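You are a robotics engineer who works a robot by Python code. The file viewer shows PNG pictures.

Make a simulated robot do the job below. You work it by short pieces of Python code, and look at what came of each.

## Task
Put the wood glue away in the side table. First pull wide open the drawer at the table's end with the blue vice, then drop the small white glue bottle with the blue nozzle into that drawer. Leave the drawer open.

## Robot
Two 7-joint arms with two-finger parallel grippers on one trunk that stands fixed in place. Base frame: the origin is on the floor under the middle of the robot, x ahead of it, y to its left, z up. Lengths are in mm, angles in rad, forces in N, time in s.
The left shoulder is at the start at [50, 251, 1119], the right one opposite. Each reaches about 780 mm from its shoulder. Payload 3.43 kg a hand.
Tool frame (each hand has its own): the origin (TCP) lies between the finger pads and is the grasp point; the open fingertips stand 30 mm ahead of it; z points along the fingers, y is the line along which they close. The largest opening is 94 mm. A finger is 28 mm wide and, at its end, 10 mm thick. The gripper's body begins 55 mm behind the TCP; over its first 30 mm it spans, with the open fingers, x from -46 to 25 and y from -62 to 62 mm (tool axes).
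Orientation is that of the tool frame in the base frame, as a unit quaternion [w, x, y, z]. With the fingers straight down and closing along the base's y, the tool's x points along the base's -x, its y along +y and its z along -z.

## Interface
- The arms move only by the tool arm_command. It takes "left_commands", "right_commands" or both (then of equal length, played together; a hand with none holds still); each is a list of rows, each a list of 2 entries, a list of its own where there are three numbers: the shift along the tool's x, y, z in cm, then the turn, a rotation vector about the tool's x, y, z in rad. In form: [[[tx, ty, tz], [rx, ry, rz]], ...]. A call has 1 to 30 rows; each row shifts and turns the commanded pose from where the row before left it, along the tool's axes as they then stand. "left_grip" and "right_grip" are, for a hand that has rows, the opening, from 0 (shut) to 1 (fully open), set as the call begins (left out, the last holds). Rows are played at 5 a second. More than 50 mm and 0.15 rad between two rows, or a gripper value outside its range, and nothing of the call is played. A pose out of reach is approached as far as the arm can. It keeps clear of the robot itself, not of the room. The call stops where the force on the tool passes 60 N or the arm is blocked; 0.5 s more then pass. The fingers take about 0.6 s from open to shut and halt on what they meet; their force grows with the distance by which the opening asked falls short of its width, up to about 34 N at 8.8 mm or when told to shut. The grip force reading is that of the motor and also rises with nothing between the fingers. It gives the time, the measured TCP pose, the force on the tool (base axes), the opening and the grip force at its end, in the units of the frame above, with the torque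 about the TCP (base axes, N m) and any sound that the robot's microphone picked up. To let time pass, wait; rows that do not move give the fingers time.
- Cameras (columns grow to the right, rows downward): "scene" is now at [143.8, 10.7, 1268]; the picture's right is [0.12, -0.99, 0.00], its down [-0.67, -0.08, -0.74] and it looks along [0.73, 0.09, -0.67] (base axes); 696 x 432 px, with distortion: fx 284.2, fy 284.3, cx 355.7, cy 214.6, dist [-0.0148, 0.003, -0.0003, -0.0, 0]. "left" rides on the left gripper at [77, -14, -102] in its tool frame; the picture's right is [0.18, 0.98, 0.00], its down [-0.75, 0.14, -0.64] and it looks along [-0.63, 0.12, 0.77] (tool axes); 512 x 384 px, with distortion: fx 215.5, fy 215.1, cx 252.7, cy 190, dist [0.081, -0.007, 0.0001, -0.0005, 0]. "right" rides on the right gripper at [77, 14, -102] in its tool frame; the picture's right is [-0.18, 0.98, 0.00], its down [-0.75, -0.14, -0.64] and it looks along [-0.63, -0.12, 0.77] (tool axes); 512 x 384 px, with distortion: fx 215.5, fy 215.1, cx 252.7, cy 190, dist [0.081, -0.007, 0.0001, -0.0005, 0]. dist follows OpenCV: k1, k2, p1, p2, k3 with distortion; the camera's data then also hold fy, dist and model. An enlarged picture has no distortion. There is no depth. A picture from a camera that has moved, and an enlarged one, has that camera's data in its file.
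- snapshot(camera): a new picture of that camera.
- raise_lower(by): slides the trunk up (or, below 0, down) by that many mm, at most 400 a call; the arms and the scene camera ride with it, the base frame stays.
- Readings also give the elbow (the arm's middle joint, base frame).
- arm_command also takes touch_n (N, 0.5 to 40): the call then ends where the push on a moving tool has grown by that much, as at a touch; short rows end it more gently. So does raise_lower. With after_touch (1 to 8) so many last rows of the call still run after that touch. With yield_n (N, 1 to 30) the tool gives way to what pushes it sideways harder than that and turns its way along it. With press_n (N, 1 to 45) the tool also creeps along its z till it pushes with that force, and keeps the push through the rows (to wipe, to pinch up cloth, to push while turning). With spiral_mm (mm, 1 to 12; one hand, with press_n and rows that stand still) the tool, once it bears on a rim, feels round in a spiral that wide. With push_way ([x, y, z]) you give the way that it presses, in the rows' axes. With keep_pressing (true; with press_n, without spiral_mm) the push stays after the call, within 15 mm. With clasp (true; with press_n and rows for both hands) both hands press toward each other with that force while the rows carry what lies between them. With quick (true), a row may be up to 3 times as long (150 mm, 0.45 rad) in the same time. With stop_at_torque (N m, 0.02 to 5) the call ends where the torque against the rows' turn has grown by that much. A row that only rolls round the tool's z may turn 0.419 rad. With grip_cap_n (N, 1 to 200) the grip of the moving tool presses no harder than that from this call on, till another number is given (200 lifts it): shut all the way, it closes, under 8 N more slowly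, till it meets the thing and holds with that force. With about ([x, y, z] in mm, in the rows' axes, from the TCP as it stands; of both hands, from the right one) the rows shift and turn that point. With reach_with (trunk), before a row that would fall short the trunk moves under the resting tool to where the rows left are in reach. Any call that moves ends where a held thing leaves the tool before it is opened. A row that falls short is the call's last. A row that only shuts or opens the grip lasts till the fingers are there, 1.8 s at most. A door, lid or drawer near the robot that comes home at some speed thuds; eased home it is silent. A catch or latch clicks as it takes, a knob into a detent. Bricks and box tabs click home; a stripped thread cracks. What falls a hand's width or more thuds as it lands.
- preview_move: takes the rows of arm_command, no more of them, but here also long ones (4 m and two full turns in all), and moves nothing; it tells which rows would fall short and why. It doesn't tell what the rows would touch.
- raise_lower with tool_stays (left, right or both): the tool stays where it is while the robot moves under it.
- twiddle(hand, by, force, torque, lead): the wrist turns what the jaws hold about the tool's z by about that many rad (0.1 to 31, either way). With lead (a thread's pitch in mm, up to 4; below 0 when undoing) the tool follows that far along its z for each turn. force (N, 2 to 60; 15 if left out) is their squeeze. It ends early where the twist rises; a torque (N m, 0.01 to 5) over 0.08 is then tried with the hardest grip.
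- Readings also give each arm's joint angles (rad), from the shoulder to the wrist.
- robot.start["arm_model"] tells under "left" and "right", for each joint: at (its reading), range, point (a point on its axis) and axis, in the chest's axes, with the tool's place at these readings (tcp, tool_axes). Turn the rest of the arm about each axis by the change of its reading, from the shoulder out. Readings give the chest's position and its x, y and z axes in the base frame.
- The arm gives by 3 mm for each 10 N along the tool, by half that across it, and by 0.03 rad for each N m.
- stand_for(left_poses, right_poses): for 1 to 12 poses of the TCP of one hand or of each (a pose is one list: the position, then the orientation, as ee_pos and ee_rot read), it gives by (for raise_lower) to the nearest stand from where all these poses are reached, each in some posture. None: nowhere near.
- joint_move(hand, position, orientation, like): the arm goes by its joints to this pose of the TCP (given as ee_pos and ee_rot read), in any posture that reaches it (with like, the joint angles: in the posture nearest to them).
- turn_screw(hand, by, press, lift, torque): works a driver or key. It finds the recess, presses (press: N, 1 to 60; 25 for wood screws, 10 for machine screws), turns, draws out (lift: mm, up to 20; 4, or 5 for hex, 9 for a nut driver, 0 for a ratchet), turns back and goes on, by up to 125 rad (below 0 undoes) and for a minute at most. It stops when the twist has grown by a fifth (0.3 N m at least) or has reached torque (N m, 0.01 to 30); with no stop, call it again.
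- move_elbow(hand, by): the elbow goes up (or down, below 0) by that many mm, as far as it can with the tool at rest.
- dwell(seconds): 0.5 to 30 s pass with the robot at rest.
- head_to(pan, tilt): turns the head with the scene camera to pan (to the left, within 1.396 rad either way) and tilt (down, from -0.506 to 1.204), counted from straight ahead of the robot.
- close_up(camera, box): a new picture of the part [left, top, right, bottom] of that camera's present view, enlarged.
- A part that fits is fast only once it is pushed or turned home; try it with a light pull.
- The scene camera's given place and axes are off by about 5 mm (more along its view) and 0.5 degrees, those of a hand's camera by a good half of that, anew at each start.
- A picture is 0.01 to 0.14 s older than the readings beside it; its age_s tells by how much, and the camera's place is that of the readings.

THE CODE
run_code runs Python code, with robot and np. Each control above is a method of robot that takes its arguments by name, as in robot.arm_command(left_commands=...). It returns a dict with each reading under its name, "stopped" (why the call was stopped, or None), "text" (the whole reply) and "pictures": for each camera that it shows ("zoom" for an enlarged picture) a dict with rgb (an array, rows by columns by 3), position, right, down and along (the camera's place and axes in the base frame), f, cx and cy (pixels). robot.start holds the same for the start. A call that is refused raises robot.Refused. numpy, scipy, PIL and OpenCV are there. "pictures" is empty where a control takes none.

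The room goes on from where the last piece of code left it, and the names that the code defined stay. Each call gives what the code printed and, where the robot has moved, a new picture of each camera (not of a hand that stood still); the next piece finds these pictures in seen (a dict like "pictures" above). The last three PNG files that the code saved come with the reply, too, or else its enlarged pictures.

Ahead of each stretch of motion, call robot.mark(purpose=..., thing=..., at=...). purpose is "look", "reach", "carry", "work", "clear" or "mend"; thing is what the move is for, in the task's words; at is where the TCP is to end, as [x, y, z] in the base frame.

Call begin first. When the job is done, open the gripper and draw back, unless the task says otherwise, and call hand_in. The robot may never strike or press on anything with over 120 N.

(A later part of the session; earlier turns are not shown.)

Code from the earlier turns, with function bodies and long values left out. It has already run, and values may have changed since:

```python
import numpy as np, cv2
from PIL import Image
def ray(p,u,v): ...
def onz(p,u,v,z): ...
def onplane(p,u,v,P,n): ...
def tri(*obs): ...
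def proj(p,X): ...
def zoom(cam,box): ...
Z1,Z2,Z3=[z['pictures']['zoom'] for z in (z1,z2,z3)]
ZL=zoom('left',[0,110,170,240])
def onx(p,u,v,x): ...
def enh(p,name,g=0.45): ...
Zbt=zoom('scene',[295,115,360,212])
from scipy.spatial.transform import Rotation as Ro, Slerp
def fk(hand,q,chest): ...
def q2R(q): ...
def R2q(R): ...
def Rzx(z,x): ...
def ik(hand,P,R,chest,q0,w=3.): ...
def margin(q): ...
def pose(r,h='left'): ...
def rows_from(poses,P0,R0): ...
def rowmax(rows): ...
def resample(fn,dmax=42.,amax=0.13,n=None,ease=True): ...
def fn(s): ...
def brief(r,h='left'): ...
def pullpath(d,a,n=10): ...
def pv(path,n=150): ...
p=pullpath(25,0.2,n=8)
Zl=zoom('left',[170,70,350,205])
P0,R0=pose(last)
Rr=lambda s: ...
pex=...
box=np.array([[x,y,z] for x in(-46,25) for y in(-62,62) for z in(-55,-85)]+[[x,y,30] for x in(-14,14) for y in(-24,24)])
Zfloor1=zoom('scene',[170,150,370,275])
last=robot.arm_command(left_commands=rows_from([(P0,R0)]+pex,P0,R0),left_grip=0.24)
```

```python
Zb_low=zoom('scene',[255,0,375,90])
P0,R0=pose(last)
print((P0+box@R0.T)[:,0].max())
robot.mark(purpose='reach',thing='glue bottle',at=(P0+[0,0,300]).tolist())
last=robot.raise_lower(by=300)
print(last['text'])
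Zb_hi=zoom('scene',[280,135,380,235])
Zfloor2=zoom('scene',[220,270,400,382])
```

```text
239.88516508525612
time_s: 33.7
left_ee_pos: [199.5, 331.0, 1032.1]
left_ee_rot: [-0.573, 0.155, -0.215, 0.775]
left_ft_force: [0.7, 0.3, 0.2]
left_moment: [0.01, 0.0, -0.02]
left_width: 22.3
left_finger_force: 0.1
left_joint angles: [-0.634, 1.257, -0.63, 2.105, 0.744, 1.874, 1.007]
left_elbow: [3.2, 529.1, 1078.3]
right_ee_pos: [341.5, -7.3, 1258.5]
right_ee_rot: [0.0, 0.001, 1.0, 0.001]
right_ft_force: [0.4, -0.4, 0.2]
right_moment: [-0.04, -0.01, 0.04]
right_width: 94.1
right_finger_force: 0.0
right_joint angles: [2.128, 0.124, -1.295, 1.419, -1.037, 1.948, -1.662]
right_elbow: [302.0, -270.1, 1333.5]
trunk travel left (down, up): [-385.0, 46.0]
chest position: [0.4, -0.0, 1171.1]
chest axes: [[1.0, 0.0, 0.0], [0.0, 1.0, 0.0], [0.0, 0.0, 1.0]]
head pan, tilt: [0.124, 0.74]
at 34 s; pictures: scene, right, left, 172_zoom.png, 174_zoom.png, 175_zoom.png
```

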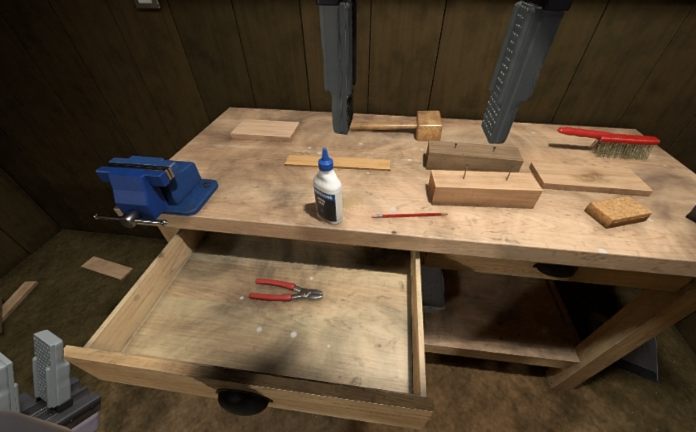

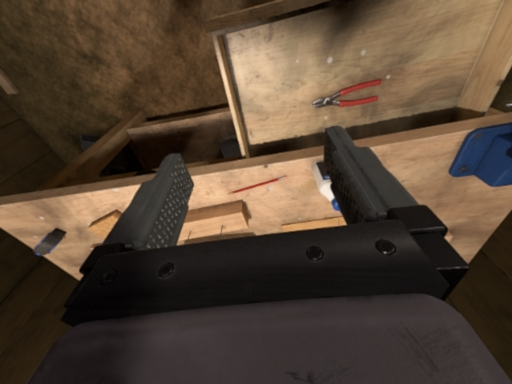

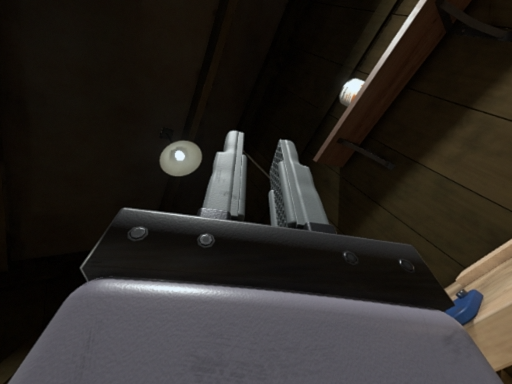

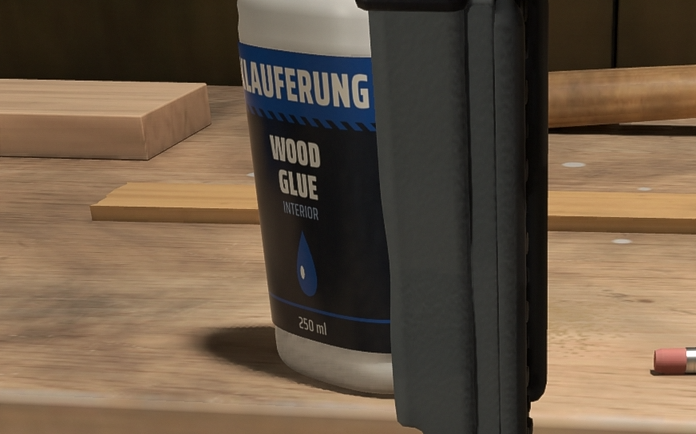

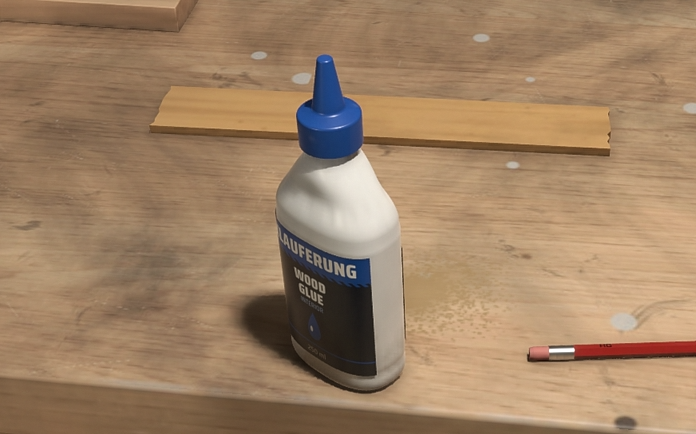

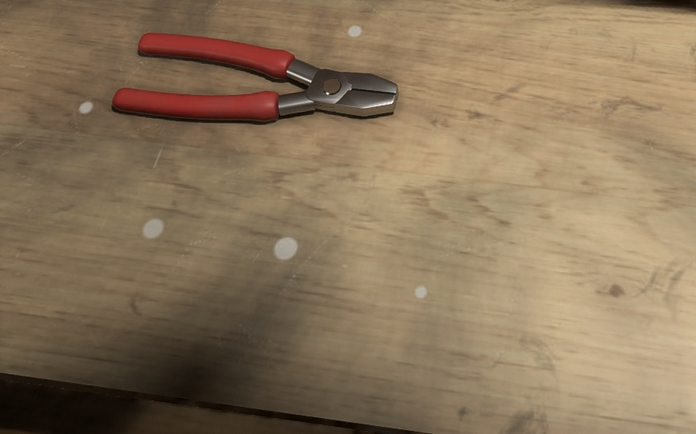

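```python
sc4=seen['scene']
for a,b in [((80.5,172),(85.5,107.5)),((147,288),(153,228.5)),((323.5,308),(286,248)),((504,353),(421,292)),((433,104),(354.5,31.5))]:
    print('floor',tri((Zfloor1,*a),(Zfloor2,*b)))
print('pliers',[onz(Zfloor2,*uv,722).round() for uv in [(113,100),(139,42),(220,120),(397,97),(365,115)]])
print('front top',[onz(sc4,*uv,826).round() for uv in [(65,353),(68,346),(432,399),(433,410)]])
print('white spot',tri((Zb_hi,624,321),(ZL,159,189.5)),onz(Zb_hi,624,321,876))
print('tip',tri((Zb_hi,324.5,58),(ZL,198,354),(Z2,296,51)))
print('drop dot',tri((Zb_low,303,272.5),(Zb_hi,311,328),(Z1,455,66)))
print('G',tri((Zb_low,362,98),(Zb_hi,351,273)),'A',tri((Zb_low,259,81),(Zb_hi,285,240)))
for z in (888,889,890):print('label bottom',z,[onz(Z1,*uv,z) for uv in [(429,79),(440,94),(460,107),(490,120),(515,127),(540,129)]])
print('label corner',tri((Zb_hi,376,376),(Z1,540,129)),tri((Zb_hi,369,259),(Zbt,376,261)))
def overlay(p,pts,name,col=(0,255,0)):
    im=np.array(p['rgb']).copy()
    for X in pts:
        u,v=proj(p,X);cv2.circle(im,(int(round(u)),int(round(v))),1,col,-1)
    if name:Image.fromarray(im).save(name)
    return im
def bottle_pts(c,psi,a,b,n,zs):
    nn=np.array([np.cos(psi),np.sin(psi),0]);ll=np.array([-np.sin(psi),np.cos(psi),0])
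    tt=np.linspace(0,2*np.pi,60,endpoint=False);f=lambda v:np.sign(v)*abs(v)**(2/n)
    return [np.array([c[0],c[1],z])+ll*a*f(np.cos(t))+nn*b*f(np.sin(t)) for z in zs for t in tt]
pts=bottle_pts((612,128),np.radians(-35),36,21,2.6,(880,889,965))
overlay(Zb_hi,pts,'a.png');overlay(Zb_low,pts,'b.png');overlay(ZL,pts,'c.png');
```

```text
floor (array([471.2 , 324.21, 719.94]), [0.4, 0.4])
floor (array([402.35, 254.18, 720.33]), [0.3, 0.3])
floor (array([400.79, 176.59, 720.15]), [0.2, 0.2])
floor (array([386.12,  97.24, 720.68]), [0.2, 0.2])
floor (array([546.15, 172.78, 720.04]), [0.4, 0.4])
pliers [array([477., 309., 722.]), array([520., 309., 722.]), array([472., 239., 722.]), array([501., 135., 722.]), array([486., 152., 722.])]
front top [array([274., 523., 826.]), array([285., 528., 826.]), array([284., -88., 826.]), array([270., -88., 826.])]
white spot (array([656.8 , -15.62, 875.39]), [0.0, 0.0]) [656.12 -15.58 876.  ]
tip (array([ 611.99,  128.17, 1051.29]), [0.7, 0.6, 0.1])
drop dot (array([591.35, 140.85, 910.67]), [0.4, 0.5, 0.1])
G (array([580.87, 115.81, 956.91]), [0.4, 0.4]) A (array([600.99, 151.21, 957.64]), [1.0, 1.0])
label bottom 888 [array([610.13, 157.47, 888.  ]), array([601.39, 151.01, 888.  ]), array([594.47, 141.49, 888.  ]), array([588.17, 128.34, 888.  ]), array([585.25, 118.  , 888.  ]), array([585.26, 108.29, 888.  ])]
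label bottom 889 [array([608.9 , 157.08, 889.  ]), array([600.18, 150.64, 889.  ]), array([593.29, 141.15, 889.  ]), array([587.  , 128.03, 889.  ]), array([584.08, 117.72, 889.  ]), array([584.1 , 108.04, 889.  ])]
label bottom 890 [array([607.68, 156.7 , 890.  ]), array([598.98, 150.27, 890.  ]), array([592.1 , 140.81, 890.  ]), array([585.83, 127.72, 890.  ]), array([582.92, 117.44, 890.  ]), array([582.94, 107.78, 890.  ])]
label corner (array([578.36, 106.85, 893.92]), [0.1, 0.1]) (array([576.9 , 106.1 , 969.26]), [0.3, 0.3])
at 34 s; pictures: a.png, b.png, c.png
```

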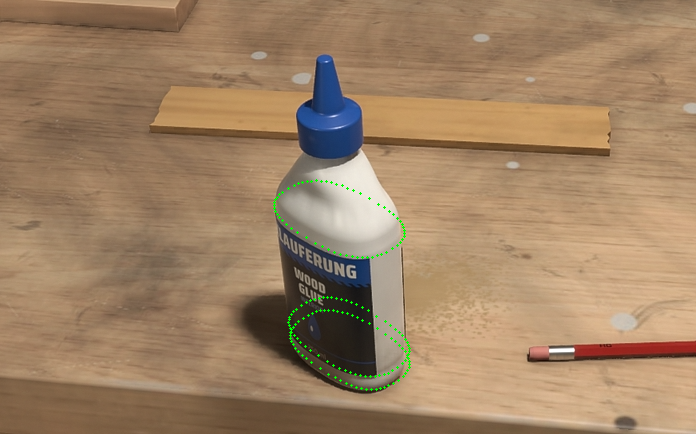

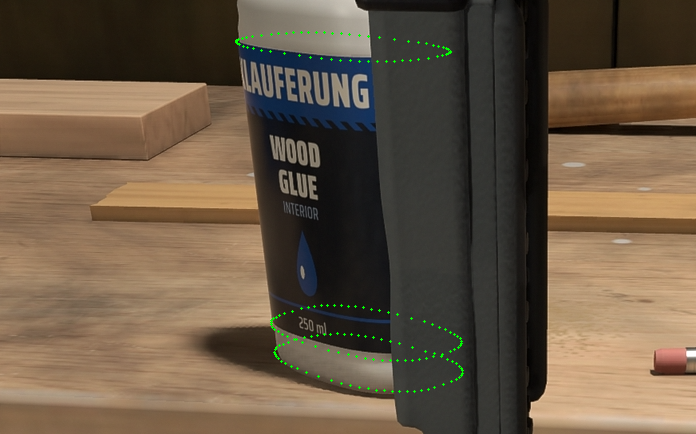

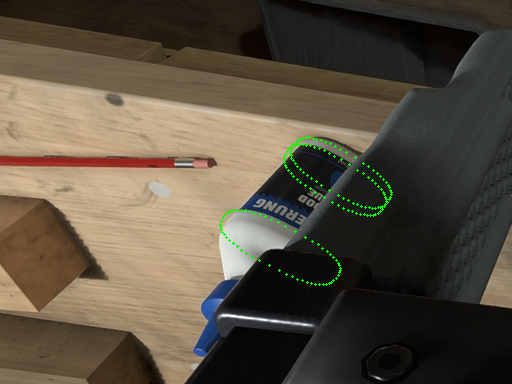

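```python
def Rgrasp(psi,pitch):
    n=np.array([np.cos(psi),np.sin(psi),0]);up=np.array([0,0,1.])
    return Rzx(n*np.cos(pitch)-up*np.sin(pitch),-n*np.sin(pitch)-up*np.cos(pitch))
psi=np.radians(-35);pit=np.radians(12)
Rb=Rgrasp(psi,pit);Cb=np.array([610.5,127.8,935.])
Pb=Cb-Rb[:,2]*13;Pbpre=Pb-Rb[:,2]*70
Rp=Rgrasp(np.radians(-55),pit+np.pi/2);Pp=np.array([392,140,756.])
P0,R0=pose(last);ch=np.array(last['chest position']);q=np.array(last['left_joint angles'])
def wristline(Pa,Ra,Pb_,Rb_,L=120,arc=np.zeros(3)):
    sl=Slerp([0,1],Ro.from_matrix([Ra,Rb_]));Wa=Pa-Ra[:,2]*L;Wb=Pb_-Rb_[:,2]*L
    def f(s):
        R=sl(min(1,max(0,s))).as_matrix();return Wa+(Wb-Wa)*s+arc*4*s*(1-s)+R[:,2]*L,R
    return f
path=resample(wristline(P0,R0,Pbpre,Rb))
chain=path+[(Pb,Rb),(Pb+[0,0,40],Rb)]+resample(wristline(Pb+[0,0,40],Rb,Pp+[0,0,130],Rp,L=0),n=5,ease=False)+[(Pp,Rp)]
print(len(path),len(chain),pv(chain,400))
for P,R in chain:
    q,e=ik('left',P,R,ch,q,w=1.);pts=fk('left',q,ch)[2]
    print(P.round(),q,round(e,1),'elbow',pts[3].round(),'wrist',pts[5].round(),'cam',(P+R@np.array([77,-14,-102])).round())
```

```text
16 24 every row is in reach
[ 208.  324. 1032.] [-0.62  1.25 -0.63  2.1   0.74  1.83  0.99] 0.0 elbow [   3.  530. 1076.] wrist [114. 360. 871.] cam [124. 273. 949.]
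[ 225.  312. 1032.] [-0.58  1.24 -0.61  2.11  0.74  1.73  0.94] 0.0 elbow [   6.  529. 1073.] wrist [128. 359. 875.] cam [141. 266. 945.]
[ 249.  294. 1030.] [-0.52  1.23 -0.6   2.11  0.75  1.58  0.88] 0.0 elbow [  11.  528. 1068.] wrist [149. 357. 881.] cam [165. 256. 939.]
[ 273.  277. 1027.] [-0.46  1.22 -0.58  2.11  0.75  1.42  0.82] 0.0 elbow [  16.  527. 1062.] wrist [169. 355. 888.] cam [190. 248. 933.]
[ 298.  261. 1023.] [-0.39  1.2  -0.58  2.11  0.76  1.26  0.77] 0.0 elbow [  21.  525. 1056.] wrist [189. 352. 896.] cam [214. 241. 927.]
[ 323.  246. 1017.] [-0.32  1.18 -0.57  2.1   0.76  1.1   0.72] 0.0 elbow [  28.  522. 1048.] wrist [209. 349. 905.] cam [238. 236. 922.]
[ 347.  233. 1011.] [-0.24  1.15 -0.57  2.1   0.76  0.94  0.67] 0.0 elbow [  35.  518. 1039.] wrist [229. 345. 914.] cam [261. 231. 916.]
[ 372.  220. 1005.] [-0.16  1.11 -0.57  2.08  0.75  0.77  0.63] 0.0 elbow [  45.  513. 1029.] wrist [249. 340. 923.] cam [285. 228. 911.]
[397. 209. 997.] [-0.08  1.08 -0.58  2.07  0.74  0.61  0.58] 0.0 elbow [  56.  508. 1019.] wrist [269. 334. 933.] cam [308. 226. 906.]
[422. 200. 990.] [ 0.01  1.03 -0.59  2.05  0.72  0.44  0.54] 0.0 elbow [  69.  501. 1010.] wrist [289. 327. 943.] cam [331. 225. 903.]
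[446. 192. 982.] [ 0.1   0.99 -0.61  2.02  0.69  0.28  0.5 ] 0.0 elbow [  84.  494. 1001.] wrist [309. 320. 953.] cam [353. 224. 900.]
[471. 185. 974.] [ 0.19  0.95 -0.64  1.99  0.66  0.13  0.47] 0.0 elbow [101. 486. 994.] wrist [329. 312. 963.] cam [375. 225. 898.]
[495. 180. 966.] [ 0.29  0.9  -0.67  1.95  0.62 -0.02  0.43] 0.0 elbow [120. 477. 989.] wrist [350. 302. 972.] cam [397. 226. 897.]
[519. 177. 959.] [ 0.38  0.86 -0.71  1.9   0.59 -0.15  0.4 ] 0.0 elbow [141. 467. 987.] wrist [370. 292. 982.] cam [419. 227. 897.]
[536. 175. 955.] [ 0.45  0.82 -0.74  1.86  0.57 -0.24  0.37] 0.0 elbow [155. 460. 986.] wrist [385. 285. 989.] cam [434. 229. 898.]
[544. 174. 952.] [ 0.48  0.81 -0.76  1.84  0.56 -0.29  0.35] 0.0 elbow [163. 457. 987.] wrist [392. 281. 992.] cam [441. 229. 898.]
[600. 135. 938.] [ 0.66  0.62 -0.89  1.57  0.59 -0.25  0.29] 0.0 elbow [215. 412. 981.] wrist [448. 242. 977.] cam [497. 190. 884.]
[600. 135. 978.] [ 0.71  0.65 -0.87  1.65  0.62 -0.35  0.32] 0.0 elbow [221. 419. 993.] wrist [ 448.  242. 1017.] cam [497. 190. 924.]
[558. 136. 959.] [ 0.81  0.74 -0.97  1.8   0.78 -0.7   0.27] 0.0 elbow [ 226.  440. 1021.] wrist [ 427.  235. 1054.] cam [451. 205. 943.]
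[517. 137. 941.] [ 0.92  0.75 -1.05  1.88  0.91 -1.04  0.24] 0.0 elbow [ 240.  441. 1040.] wrist [ 417.  216. 1082.] cam [414. 211. 964.]
[475. 138. 923.] [ 1.02  0.69 -1.13  1.88  1.02 -1.36  0.23] 0.0 elbow [ 260.  426. 1051.] wrist [ 414.  186. 1096.] cam [386. 208. 984.]
[434. 139. 904.] [ 1.08  0.59 -1.22  1.84  1.13 -1.64  0.24] 0.0 elbow [ 281.  402. 1056.] wrist [ 415.  149. 1093.] cam [365. 196. 997.]
[392. 140. 886.] [ 1.1   0.48 -1.32  1.76  1.22 -1.87  0.26] 0.0 elbow [ 297.  370. 1052.] wrist [ 415.  108. 1072.] cam [ 349.  176. 1002.]
[392. 140. 756.] [ 0.93  0.42 -1.46  1.51  1.03 -1.59  0.16] 0.0 elbow [ 277.  353. 1006.] wrist [415. 108. 942.] cam [349. 176. 872.]
at 34 s; pictures: scene
```

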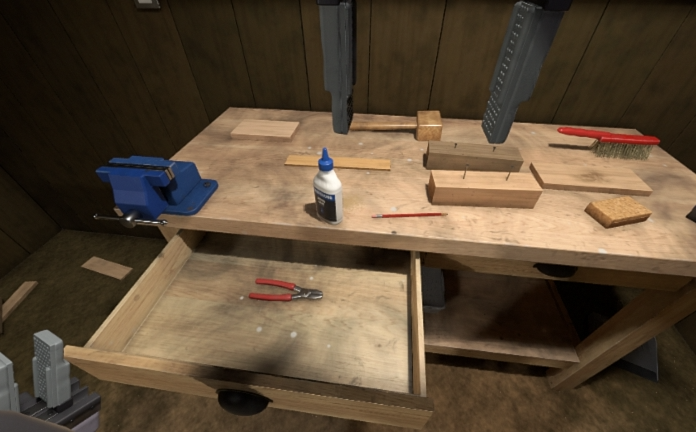

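```python
path=resample(wristline(P0,R0,Pbpre,Rb,arc=np.array([0,8,12.])))
rows=rows_from(path,P0,R0);print(len(rows),rowmax(rows),pv(path))
robot.mark(purpose='reach',thing='glue bottle',at=Pbpre.tolist())
last=robot.arm_command(left_commands=rows,left_grip=1.0)
print(Pbpre);print(last['text'])
Zl=zoom('left',[140,70,380,250]);enh(Zl,'l.png',0.7)
Zs=zoom('scene',[230,135,390,265])
Zr=zoom('right',[290,110,430,230]);enh(Zs,'s.png',0.8);enh(Zr,'r.png',0.8)
```

```text
16 (np.float64(29.004125900070218), np.float64(0.12904179539976285)) every row is in reach
[544.   174.37 952.26]
time_s: 37.2
left_ee_pos: [545.3, 173.4, 955.4]
left_ee_rot: [0.602, 0.234, 0.74, -0.189]
left_ft_force: [0.7, -0.5, 0.3]
left_moment: [0.04, -0.03, -0.02]
left_width: 93.5
left_finger_force: 0.1
left_joint angles: [0.489, 0.806, -0.759, 1.838, 0.557, -0.288, 0.354]
left_elbow: [164.3, 456.8, 984.9]
right_ee_pos: [341.2, -7.2, 1258.9]
right_ee_rot: [0.0, 0.0, 1.0, 0.001]
right_ft_force: [-1.0, 0.2, 0.4]
right_moment: [-0.01, -0.01, -0.01]
right_width: 94.1
right_finger_force: 0.0
right_joint angles: [2.129, 0.122, -1.295, 1.415, -1.037, 1.95, -1.663]
right_elbow: [299.0, -267.2, 1333.9]
left joints allow a turn about the tool's z of: [5.585, -3.491]
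trunk travel left (down, up): [-385.0, 46.0]
chest position: [0.4, -0.0, 1171.1]
chest axes: [[1.0, 0.0, 0.0], [0.0, 1.0, 0.0], [0.0, 0.0, 1.0]]
head pan, tilt: [0.124, 0.74]
at 37 s; pictures: scene, left, l.png, s.png, r.png
```

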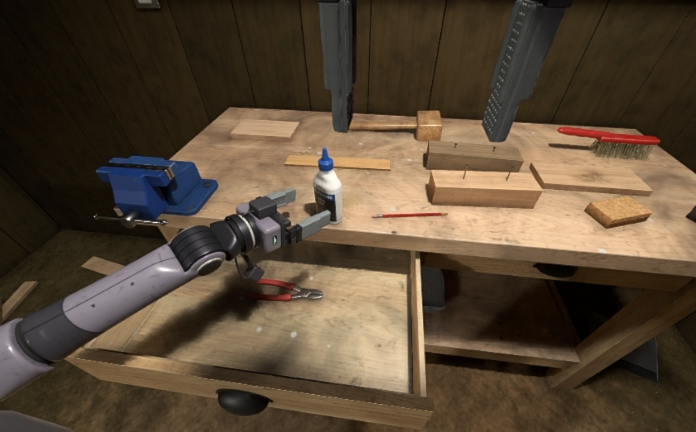

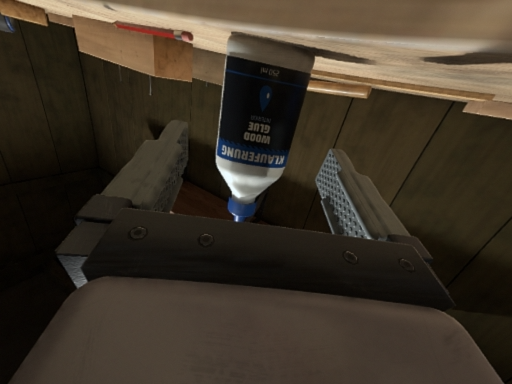

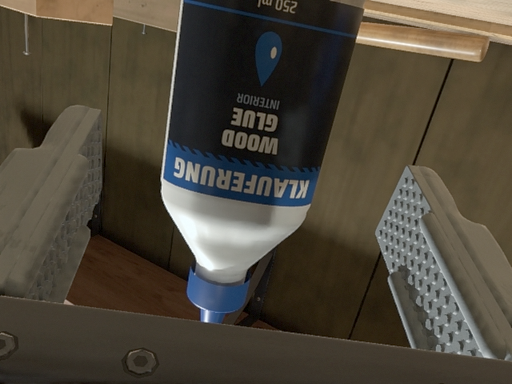

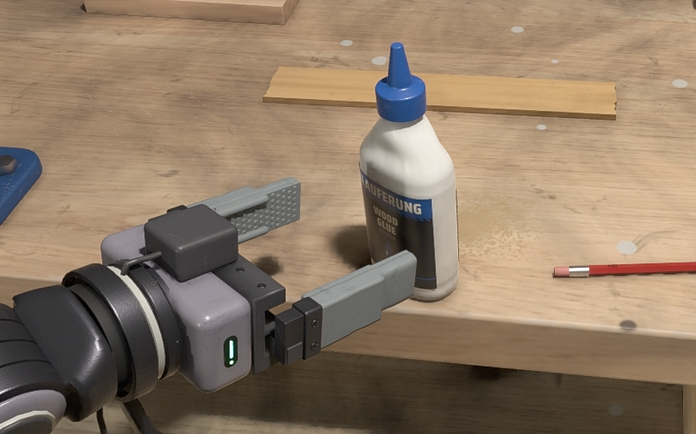

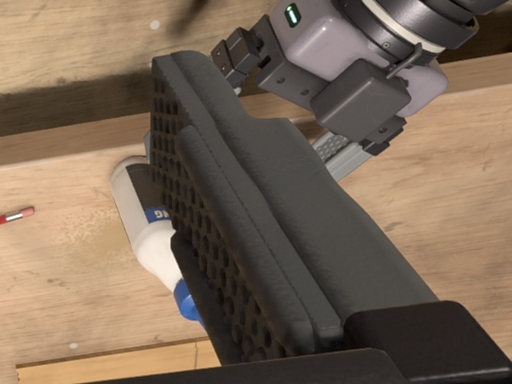

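```python
P0,R0=pose(last)
nb=np.array([np.cos(psi),np.sin(psi),0])
for uv in [(182,0),(172,90),(162,185),(363,8),(335,115),(310,205),(188,288),(248,295)]:
    X=onplane(Zl,*uv,Cb,nb);print(uv,X,R0.T@(X-P0))
for nm,o in [('dot',((Zl,274,52.5),(Zb_low,303,272.5),(Zb_hi,311,328))),('G',((Zl,180,167.5),(Zb_low,362,98),(Zb_hi,351,273))),('A',((Zl,283,187),(Zb_low,259,81),(Zb_hi,285,240))),('droptip',((Zl,262,87),(Zb_low,304,229),(Zb_hi,312,309)))]:
    X,e=tri(*o);print(nm,X,e,R0.T@(X-P0))
print('tips in hand cam',[R0.T@(onplane(Zl,*uv,P0+R0[:,2]*30,R0[:,2])-P0) for uv in [(100,109),(408,166)]])
print('tips in scene',[proj(Zs,P0+R0@np.array(v)).round() for v in [(-14,47,30),(14,47,30),(-14,-47,30)]])
```

```text
(182, 0) [593.97 104.19 901.16] [ 36.8  -28.89  88.95]
(172, 90) [593.91 104.11 932.9 ] [  5.72 -28.92  82.47]
(162, 185) [593.97 104.2  972.89] [-33.42 -28.73  74.31]
(363, 8) [631.92 158.39 891.73] [46.17 37.26 90.9 ]
(335, 115) [632.12 158.67 931.11] [ 7.61 37.68 82.86]
(310, 205) [631.95 158.43 971.36] [-31.79  37.47  74.64]
(188, 288) [ 604.19  118.79 1023.6 ] [-83.03 -10.82  63.96]
(248, 295) [ 621.28  143.2  1023.07] [-82.45  18.98  64.08]
dot [595.28 142.76 909.61] [2.4, 1.2, 2.0] [32.89  3.48 66.63]
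G [584.05 117.5  956.65] [2.8, 1.4, 2.0] [-14.3  -23.57  62.2 ]
A [604.51 153.27 956.92] [2.5, 2.0, 1.8] [-13.72  17.48  58.48]
droptip [595.44 141.04 921.63] [2.0, 1.2, 1.5] [20.89  2.18 65.27]
tips in hand cam [array([ 17.06, -44.92,  30.  ]), array([16.09, 50.33, 30.  ])]
tips in scene [array([300., 175.]), array([299., 213.]), array([404., 241.])]
at 37 s; pictures: none, as the robot has not moved
```

```python
Pb=P0+R0@np.array([3,1.3,69.])
ss=np.cumsum([3,7,11,13,13,11,7,4])/69
robot.mark(purpose='reach',thing='glue bottle',at=Pb.tolist())
last=robot.arm_command(left_commands=rows_from([(P0+(Pb-P0)*s,Rb) for s in ss],P0,R0))
print(Pb);brief(last)
if last['stopped'] is None and np.linalg.norm(last['left_ft_force'])<4:
    last=robot.arm_command(left_commands=[[[0,0,0],[0,0,0]]],left_grip=0.0,grip_cap_n=22)
    brief(last)
Zs=zoom('scene',[250,135,390,235]);enh(Zs,'s.png',0.8)
```

```text
[600.89 136.1  938.38]
stopped None {'time_s': 39.1, 'left_ee_pos': [599.9, 135.8, 938.2], 'left_ee_rot': [0.6, 0.231, 0.742, -0.191], 'left_ft_force': [-0.4, -0.2, 0.4], 'left_moment': [0.0, 0.03, 0.01], 'left_width': 93.5, 'left_finger_force': 0.0, 'left_joint angles': [0.665, 0.627, -0.89, 1.573, 0.599, -0.253, 0.293], 'left_elbow': [215.6, 414.1, 980.1], 'chest position': [0.4, -0.0, 1171.1]}
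stopped None {'time_s': 40.7, 'left_ee_pos': [599.9, 136.0, 937.6], 'left_ee_rot': [0.6, 0.232, 0.741, -0.191], 'left_ft_force': [0.8, 0.5, -0.3], 'left_mean force': [0.05, 0.38, -0.17], 'left_moment': [-0.01, 0.01, -0.01], 'left_width': 65.8, 'left_finger_force': 20.4, 'left_joint angles': [0.668, 0.628, -0.894, 1.571, 0.602, -0.25, 0.291], 'left_elbow': [212.9, 413.0, 983.5], 'chest position': [0.4, -0.0, 1171.1]}
at 41 s; pictures: scene, left, s.png
```

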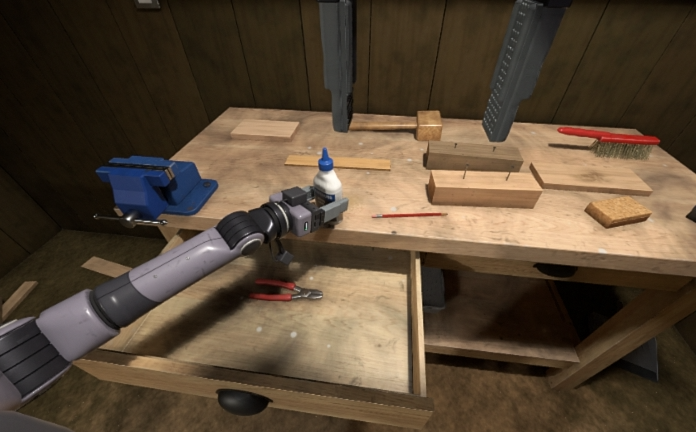

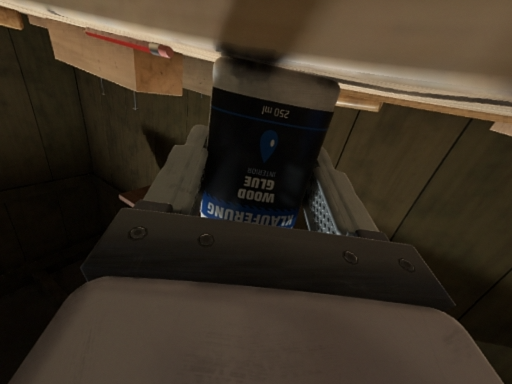

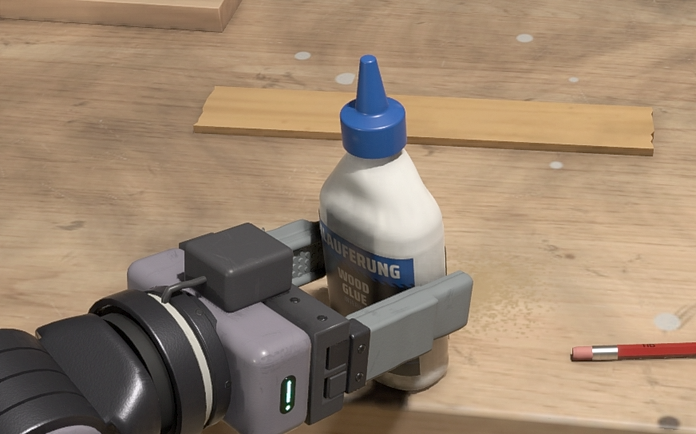

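```python
P0,R0=pose(last)
bp=np.array(bottle_pts(Cb[:2],psi,34,22,2.6,(876,930,985))+[np.array([Cb[0],Cb[1],1052.])]);bt=(bp-P0)@R0
Rp=Ro.from_rotvec([0,0,np.radians(-17)]).as_matrix()@Ro.from_rotvec(np.array([-np.sin(psi),np.cos(psi),0])*np.pi/2).as_matrix()@R0
Pend=np.array([387,128,772.])
cp=[P0,P0+[0,0,85],np.array([387,128,1010.]),Pend]
sl=Slerp([0,1],Ro.from_matrix([R0,Rp]))
def fn(s):
    P=(1-s)**3*cp[0]+3*s*(1-s)**2*cp[1]+3*s*s*(1-s)*cp[2]+s**3*cp[3]
    u=np.clip((s-0.15)/0.8,0,1);u=u*u*(3-2*u)
    return P,sl(u).as_matrix()
path=resample(fn,dmax=22,amax=0.11)
hand=np.vstack([box[:8],[[x,y,30] for x in(-14,14) for y in(-47,47)],[[77+a,-14+b,-102+c] for a in(-22,22) for b in(-25,25) for c in(-22,22)]])
q=np.array(last['left_joint angles'])
for P,R in path:
    W=P+np.vstack([bt,hand])@R.T
    dt=np.hypot(np.maximum(574-W[:,0],0),np.maximum(np.maximum(W[:,2]-876,830-W[:,2]),0)).min()
    df=np.hypot(np.maximum(W[:,0]-292,0),np.maximum(W[:,2]-829,0)).min()
    q,e=ik('left',P,R,ch,q,w=1.)
    print(P.round(),'table',round(dt),'front',round(df),'low',W[:,2].min().round(),'j6',q[5].round(2))
rows=rows_from(path,P0,R0);print(len(rows),rowmax(rows),pv(path))
```

```text
[599. 136. 945.] table 8 front 175 low 865.0 j6 -0.27
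[594. 136. 959.] table 22 front 174 low 879.0 j6 -0.32
[579. 135. 975.] table 37 front 167 low 896.0 j6 -0.39
[560. 135. 983.] table 42 front 159 low 913.0 j6 -0.54
[544. 134. 985.] table 42 front 157 low 918.0 j6 -0.68
[531. 133. 985.] table 46 front 160 low 915.0 j6 -0.82
[518. 133. 983.] table 54 front 161 low 912.0 j6 -0.95
[505. 132. 980.] table 65 front 160 low 909.0 j6 -1.07
[493. 132. 976.] table 78 front 161 low 905.0 j6 -1.19
[482. 132. 970.] table 85 front 163 low 901.0 j6 -1.3
[470. 131. 964.] table 87 front 153 low 896.0 j6 -1.4
[459. 131. 955.] table 87 front 138 low 891.0 j6 -1.5
[448. 130. 945.] table 89 front 122 low 884.0 j6 -1.58
[436. 130. 933.] table 95 front 106 low 876.0 j6 -1.66
[425. 129. 918.] table 97 front 89 low 866.0 j6 -1.73
[414. 129. 899.] table 93 front 71 low 853.0 j6 -1.77
[405. 129. 879.] table 97 front 55 low 837.0 j6 -1.8
[398. 128. 859.] table 99 front 43 low 820.0 j6 -1.8
[393. 128. 838.] table 98 front 36 low 801.0 j6 -1.79
[390. 128. 816.] table 98 front 32 low 781.0 j6 -1.76
[388. 128. 795.] table 99 front 30 low 759.0 j6 -1.71
[387. 128. 780.] table 100 front 30 low 744.0 j6 -1.68
[387. 128. 772.] table 100 front 30 low 737.0 j6 -1.66
23 (np.float64(21.691484553547873), np.float64(0.10847798616920933)) every row is in reach
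at 41 s; pictures: scene
```

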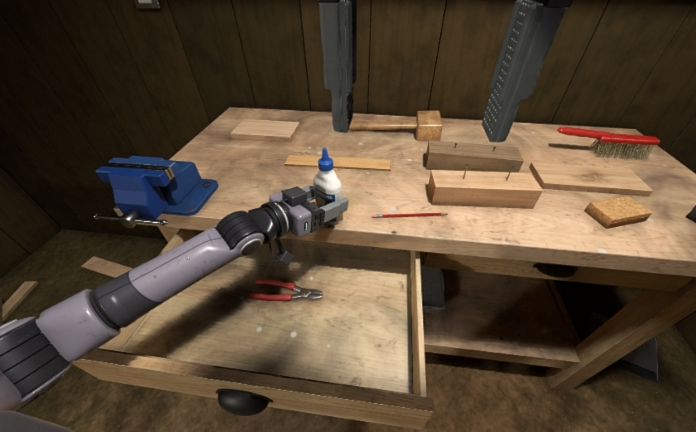

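```python
robot.mark(purpose='carry',thing='glue bottle into the drawer',at=[387,128,755])
last=robot.arm_command(left_commands=rows)
print(last['text'])
Zs=zoom('scene',[230,250,430,400]);enh(Zs,'s.png',0.7)
Zr=zoom('right',[220,0,400,135]);enh(Zr,'r.png',0.8)
```

```text
time_s: 45.8
left_ee_pos: [387.3, 128.9, 771.1]
left_ee_rot: [-0.092, 0.434, 0.895, 0.049]
left_ft_force: [-0.3, 0.5, -3.5]
left_moment: [0.0, -0.01, -0.01]
left_width: 65.3
left_finger_force: 18.7
left_joint angles: [0.906, 0.4, -1.391, 1.553, 1.004, -1.67, 0.229]
left_elbow: [272.9, 350.6, 999.6]
right_ee_pos: [341.3, -7.1, 1258.9]
right_ee_rot: [0.0, 0.0, 1.0, 0.001]
right_ft_force: [0.6, 0.1, -0.3]
right_moment: [0.02, -0.02, 0.0]
right_width: 94.1
right_finger_force: 0.0
right_joint angles: [2.129, 0.122, -1.293, 1.415, -1.037, 1.95, -1.663]
right_elbow: [299.0, -267.2, 1333.9]
left joints allow a turn about the tool's z of: [3.316, -3.142]
trunk travel left (down, up): [-385.0, 46.0]
chest position: [0.5, 0.1, 1171.1]
chest axes: [[1.0, 0.0, -0.0002], [0.0, 1.0, -0.0001], [0.0002, 0.0001, 1.0]]
head pan, tilt: [0.124, 0.74]
at 46 s; pictures: scene, left, s.png, r.png
```

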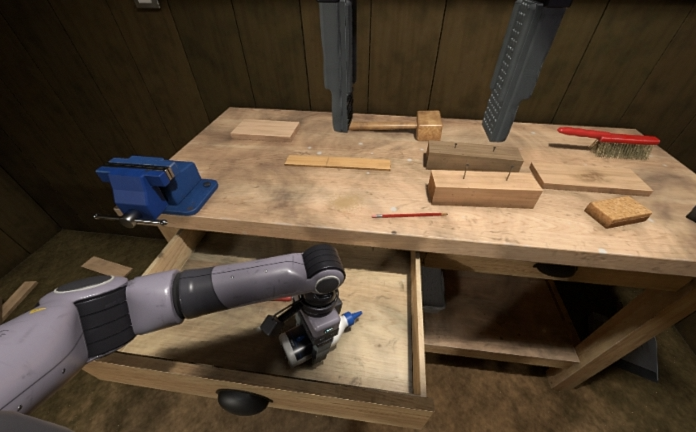

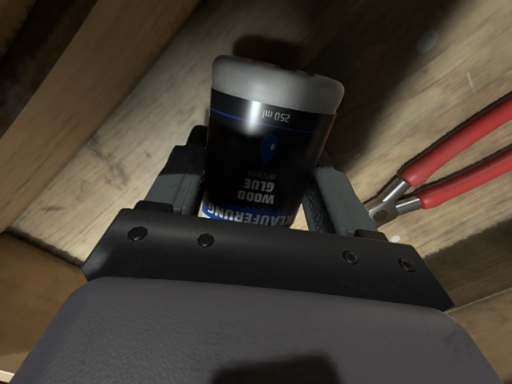

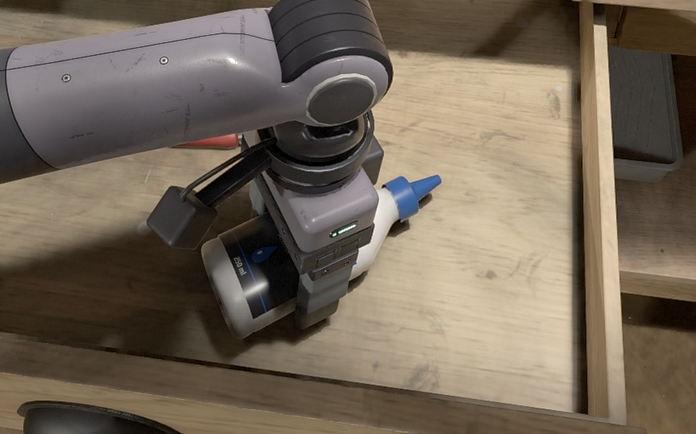

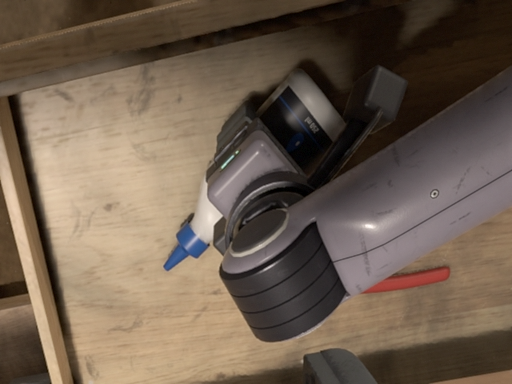

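```python
P0,R0=pose(last)
robot.mark(purpose='carry',thing='glue bottle into the drawer',at=[387,128,754])
last=robot.arm_command(left_commands=rows_from([(P0-[0,0,s],R0) for s in np.cumsum([4,4,3,2,2,1.5,1.5,1.5,1.5])],P0,R0),touch_n=2.5)
brief(last)
```

```text
stopped stopped in row 7 (left hand): the force on the tool changed by as much as was asked; the commanded pose now lies on the row's line, as far along as the tool got {'time_s': 47.7, 'left_ee_pos': [387.4, 128.7, 757.4], 'left_ee_rot': [-0.092, 0.434, 0.895, 0.049], 'left_ft_force': [-0.1, 0.7, -2.7], 'left_moment': [-0.01, 0.03, 0.01], 'left_width': 65.3, 'left_finger_force': 18.0, 'left_joint angles': [0.887, 0.389, -1.4, 1.517, 0.984, -1.639, 0.213], 'left_elbow': [270.0, 347.7, 992.1], 'chest position': [0.5, -0.0, 1171.0]}
at 48 s; pictures: scene, left
```

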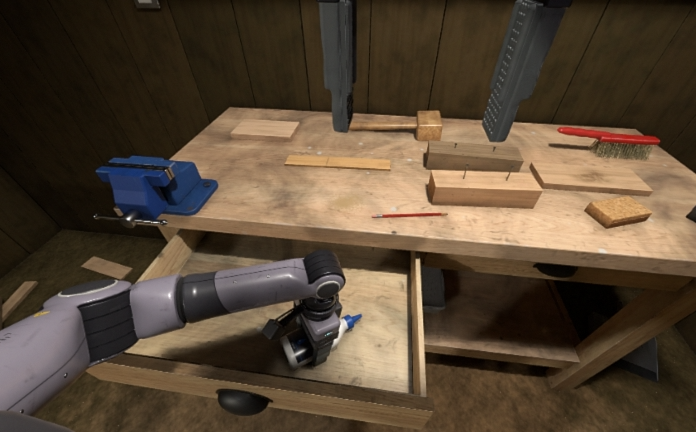

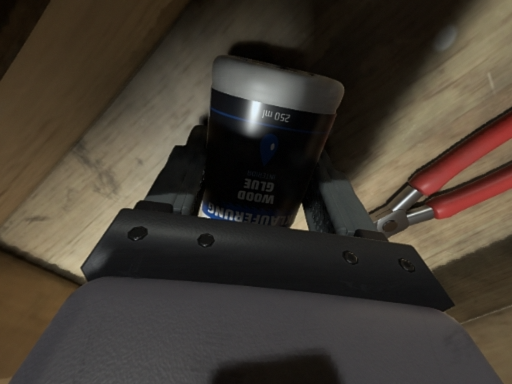

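```python
P0,R0=pose(last)
Pend=np.array([400,260,965.]);Re=Rgrasp(np.radians(-35),np.radians(75))
cp=[P0,P0+[5,0,110],np.array([400,170,945.]),Pend]
sl=Slerp([0,1],Ro.from_matrix([R0,Re]))
path=[(P0,R0)]*4+resample(fn,dmax=28,amax=0.11)
print(pv(path))
for P,R in path[3:]:
    W=P+np.vstack([hand,[[x,y,30] for x in(-14,14) for y in(-62,62)]])@R.T
    print(P.round(),round(np.hypot(np.maximum(W[:,0]-292,0),np.maximum(W[:,2]-829,0)).min()),end='; ')
if pv(path).startswith('every'):
    robot.mark(purpose='clear',thing='glue bottle',at=Pend.tolist())
    last=robot.arm_command(left_commands=rows_from(path,P0,R0),left_grip=1.0)
    print(last['text'])
    Zs=zoom('scene',[230,250,450,420]);enh(Zs,'s.png',0.7)
    Zr=zoom('right',[220,0,400,135]);enh(Zr,'r.png',0.8)
```

```text
every row is in reach
[387. 129. 757.] 31; [388. 129. 767.] 35; [389. 130. 785.] 36; [390. 133. 812.] 37; [392. 138. 838.] 40; [393. 146. 864.] 44; [395. 157. 888.] 56; [397. 171. 910.] 73; [398. 188. 929.] 89; [399. 209. 945.] 105; [400. 233. 957.] 116; [400. 251. 963.] 122; [400. 260. 965.] 124; time_s: 51.7
left_ee_pos: [400.4, 260.8, 964.6]
left_ee_rot: [0.125, 0.298, 0.946, -0.042]
left_ft_force: [0.8, 0.0, -1.4]
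left_moment: [0.02, 0.03, 0.01]
left_width: 93.9
left_finger_force: 0.0
left_joint angles: [0.934, 1.082, -0.906, 2.147, 1.295, -1.543, 0.328]
left_elbow: [180.6, 507.1, 1088.0]
right_ee_pos: [341.2, -7.2, 1259.0]
right_ee_rot: [0.0, 0.0, 1.0, 0.001]
right_ft_force: [0.1, -0.5, 0.1]
right_moment: [-0.02, -0.02, -0.03]
right_width: 94.1
right_finger_force: 0.0
right_joint angles: [2.129, 0.122, -1.293, 1.414, -1.037, 1.951, -1.663]
right_elbow: [299.0, -267.2, 1333.9]
left joints allow a turn about the tool's z of: [3.316, -2.793]
trunk travel left (down, up): [-386.0, 46.0]
chest position: [0.4, -0.0, 1170.9]
chest axes: [[1.0, 0.0, 0.0], [0.0, 1.0, 0.0], [0.0, 0.0, 1.0]]
head pan, tilt: [0.124, 0.74]
at 52 s; pictures: scene, left, s.png, r.png
```

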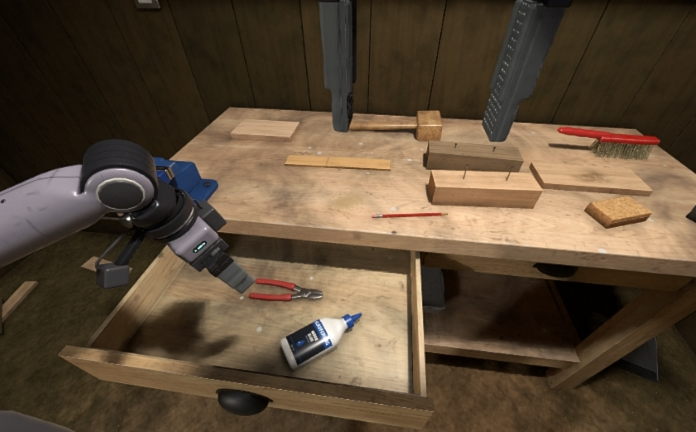

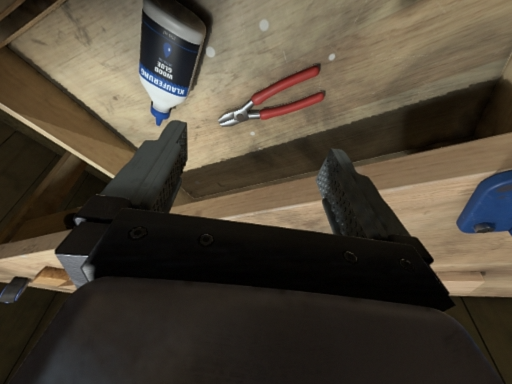

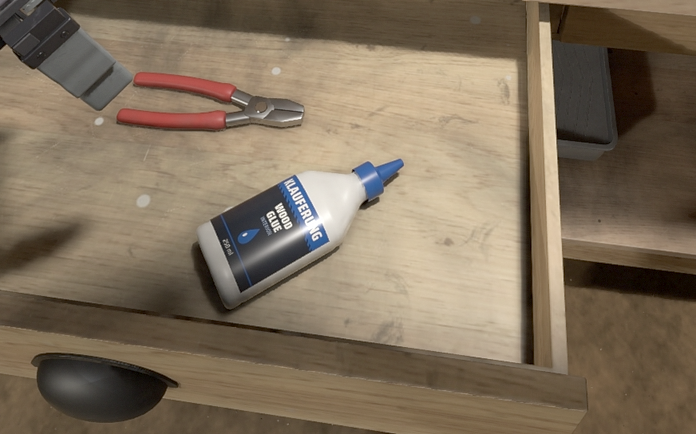

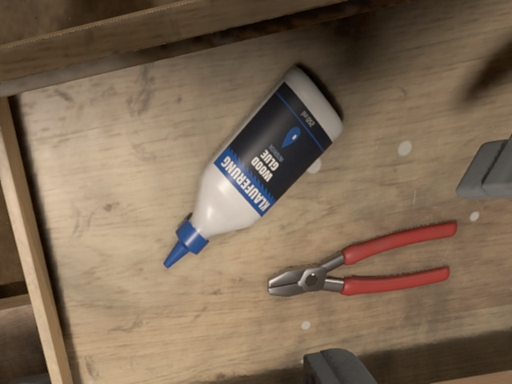

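Request:
hand_in()

```text
Handed in.
```

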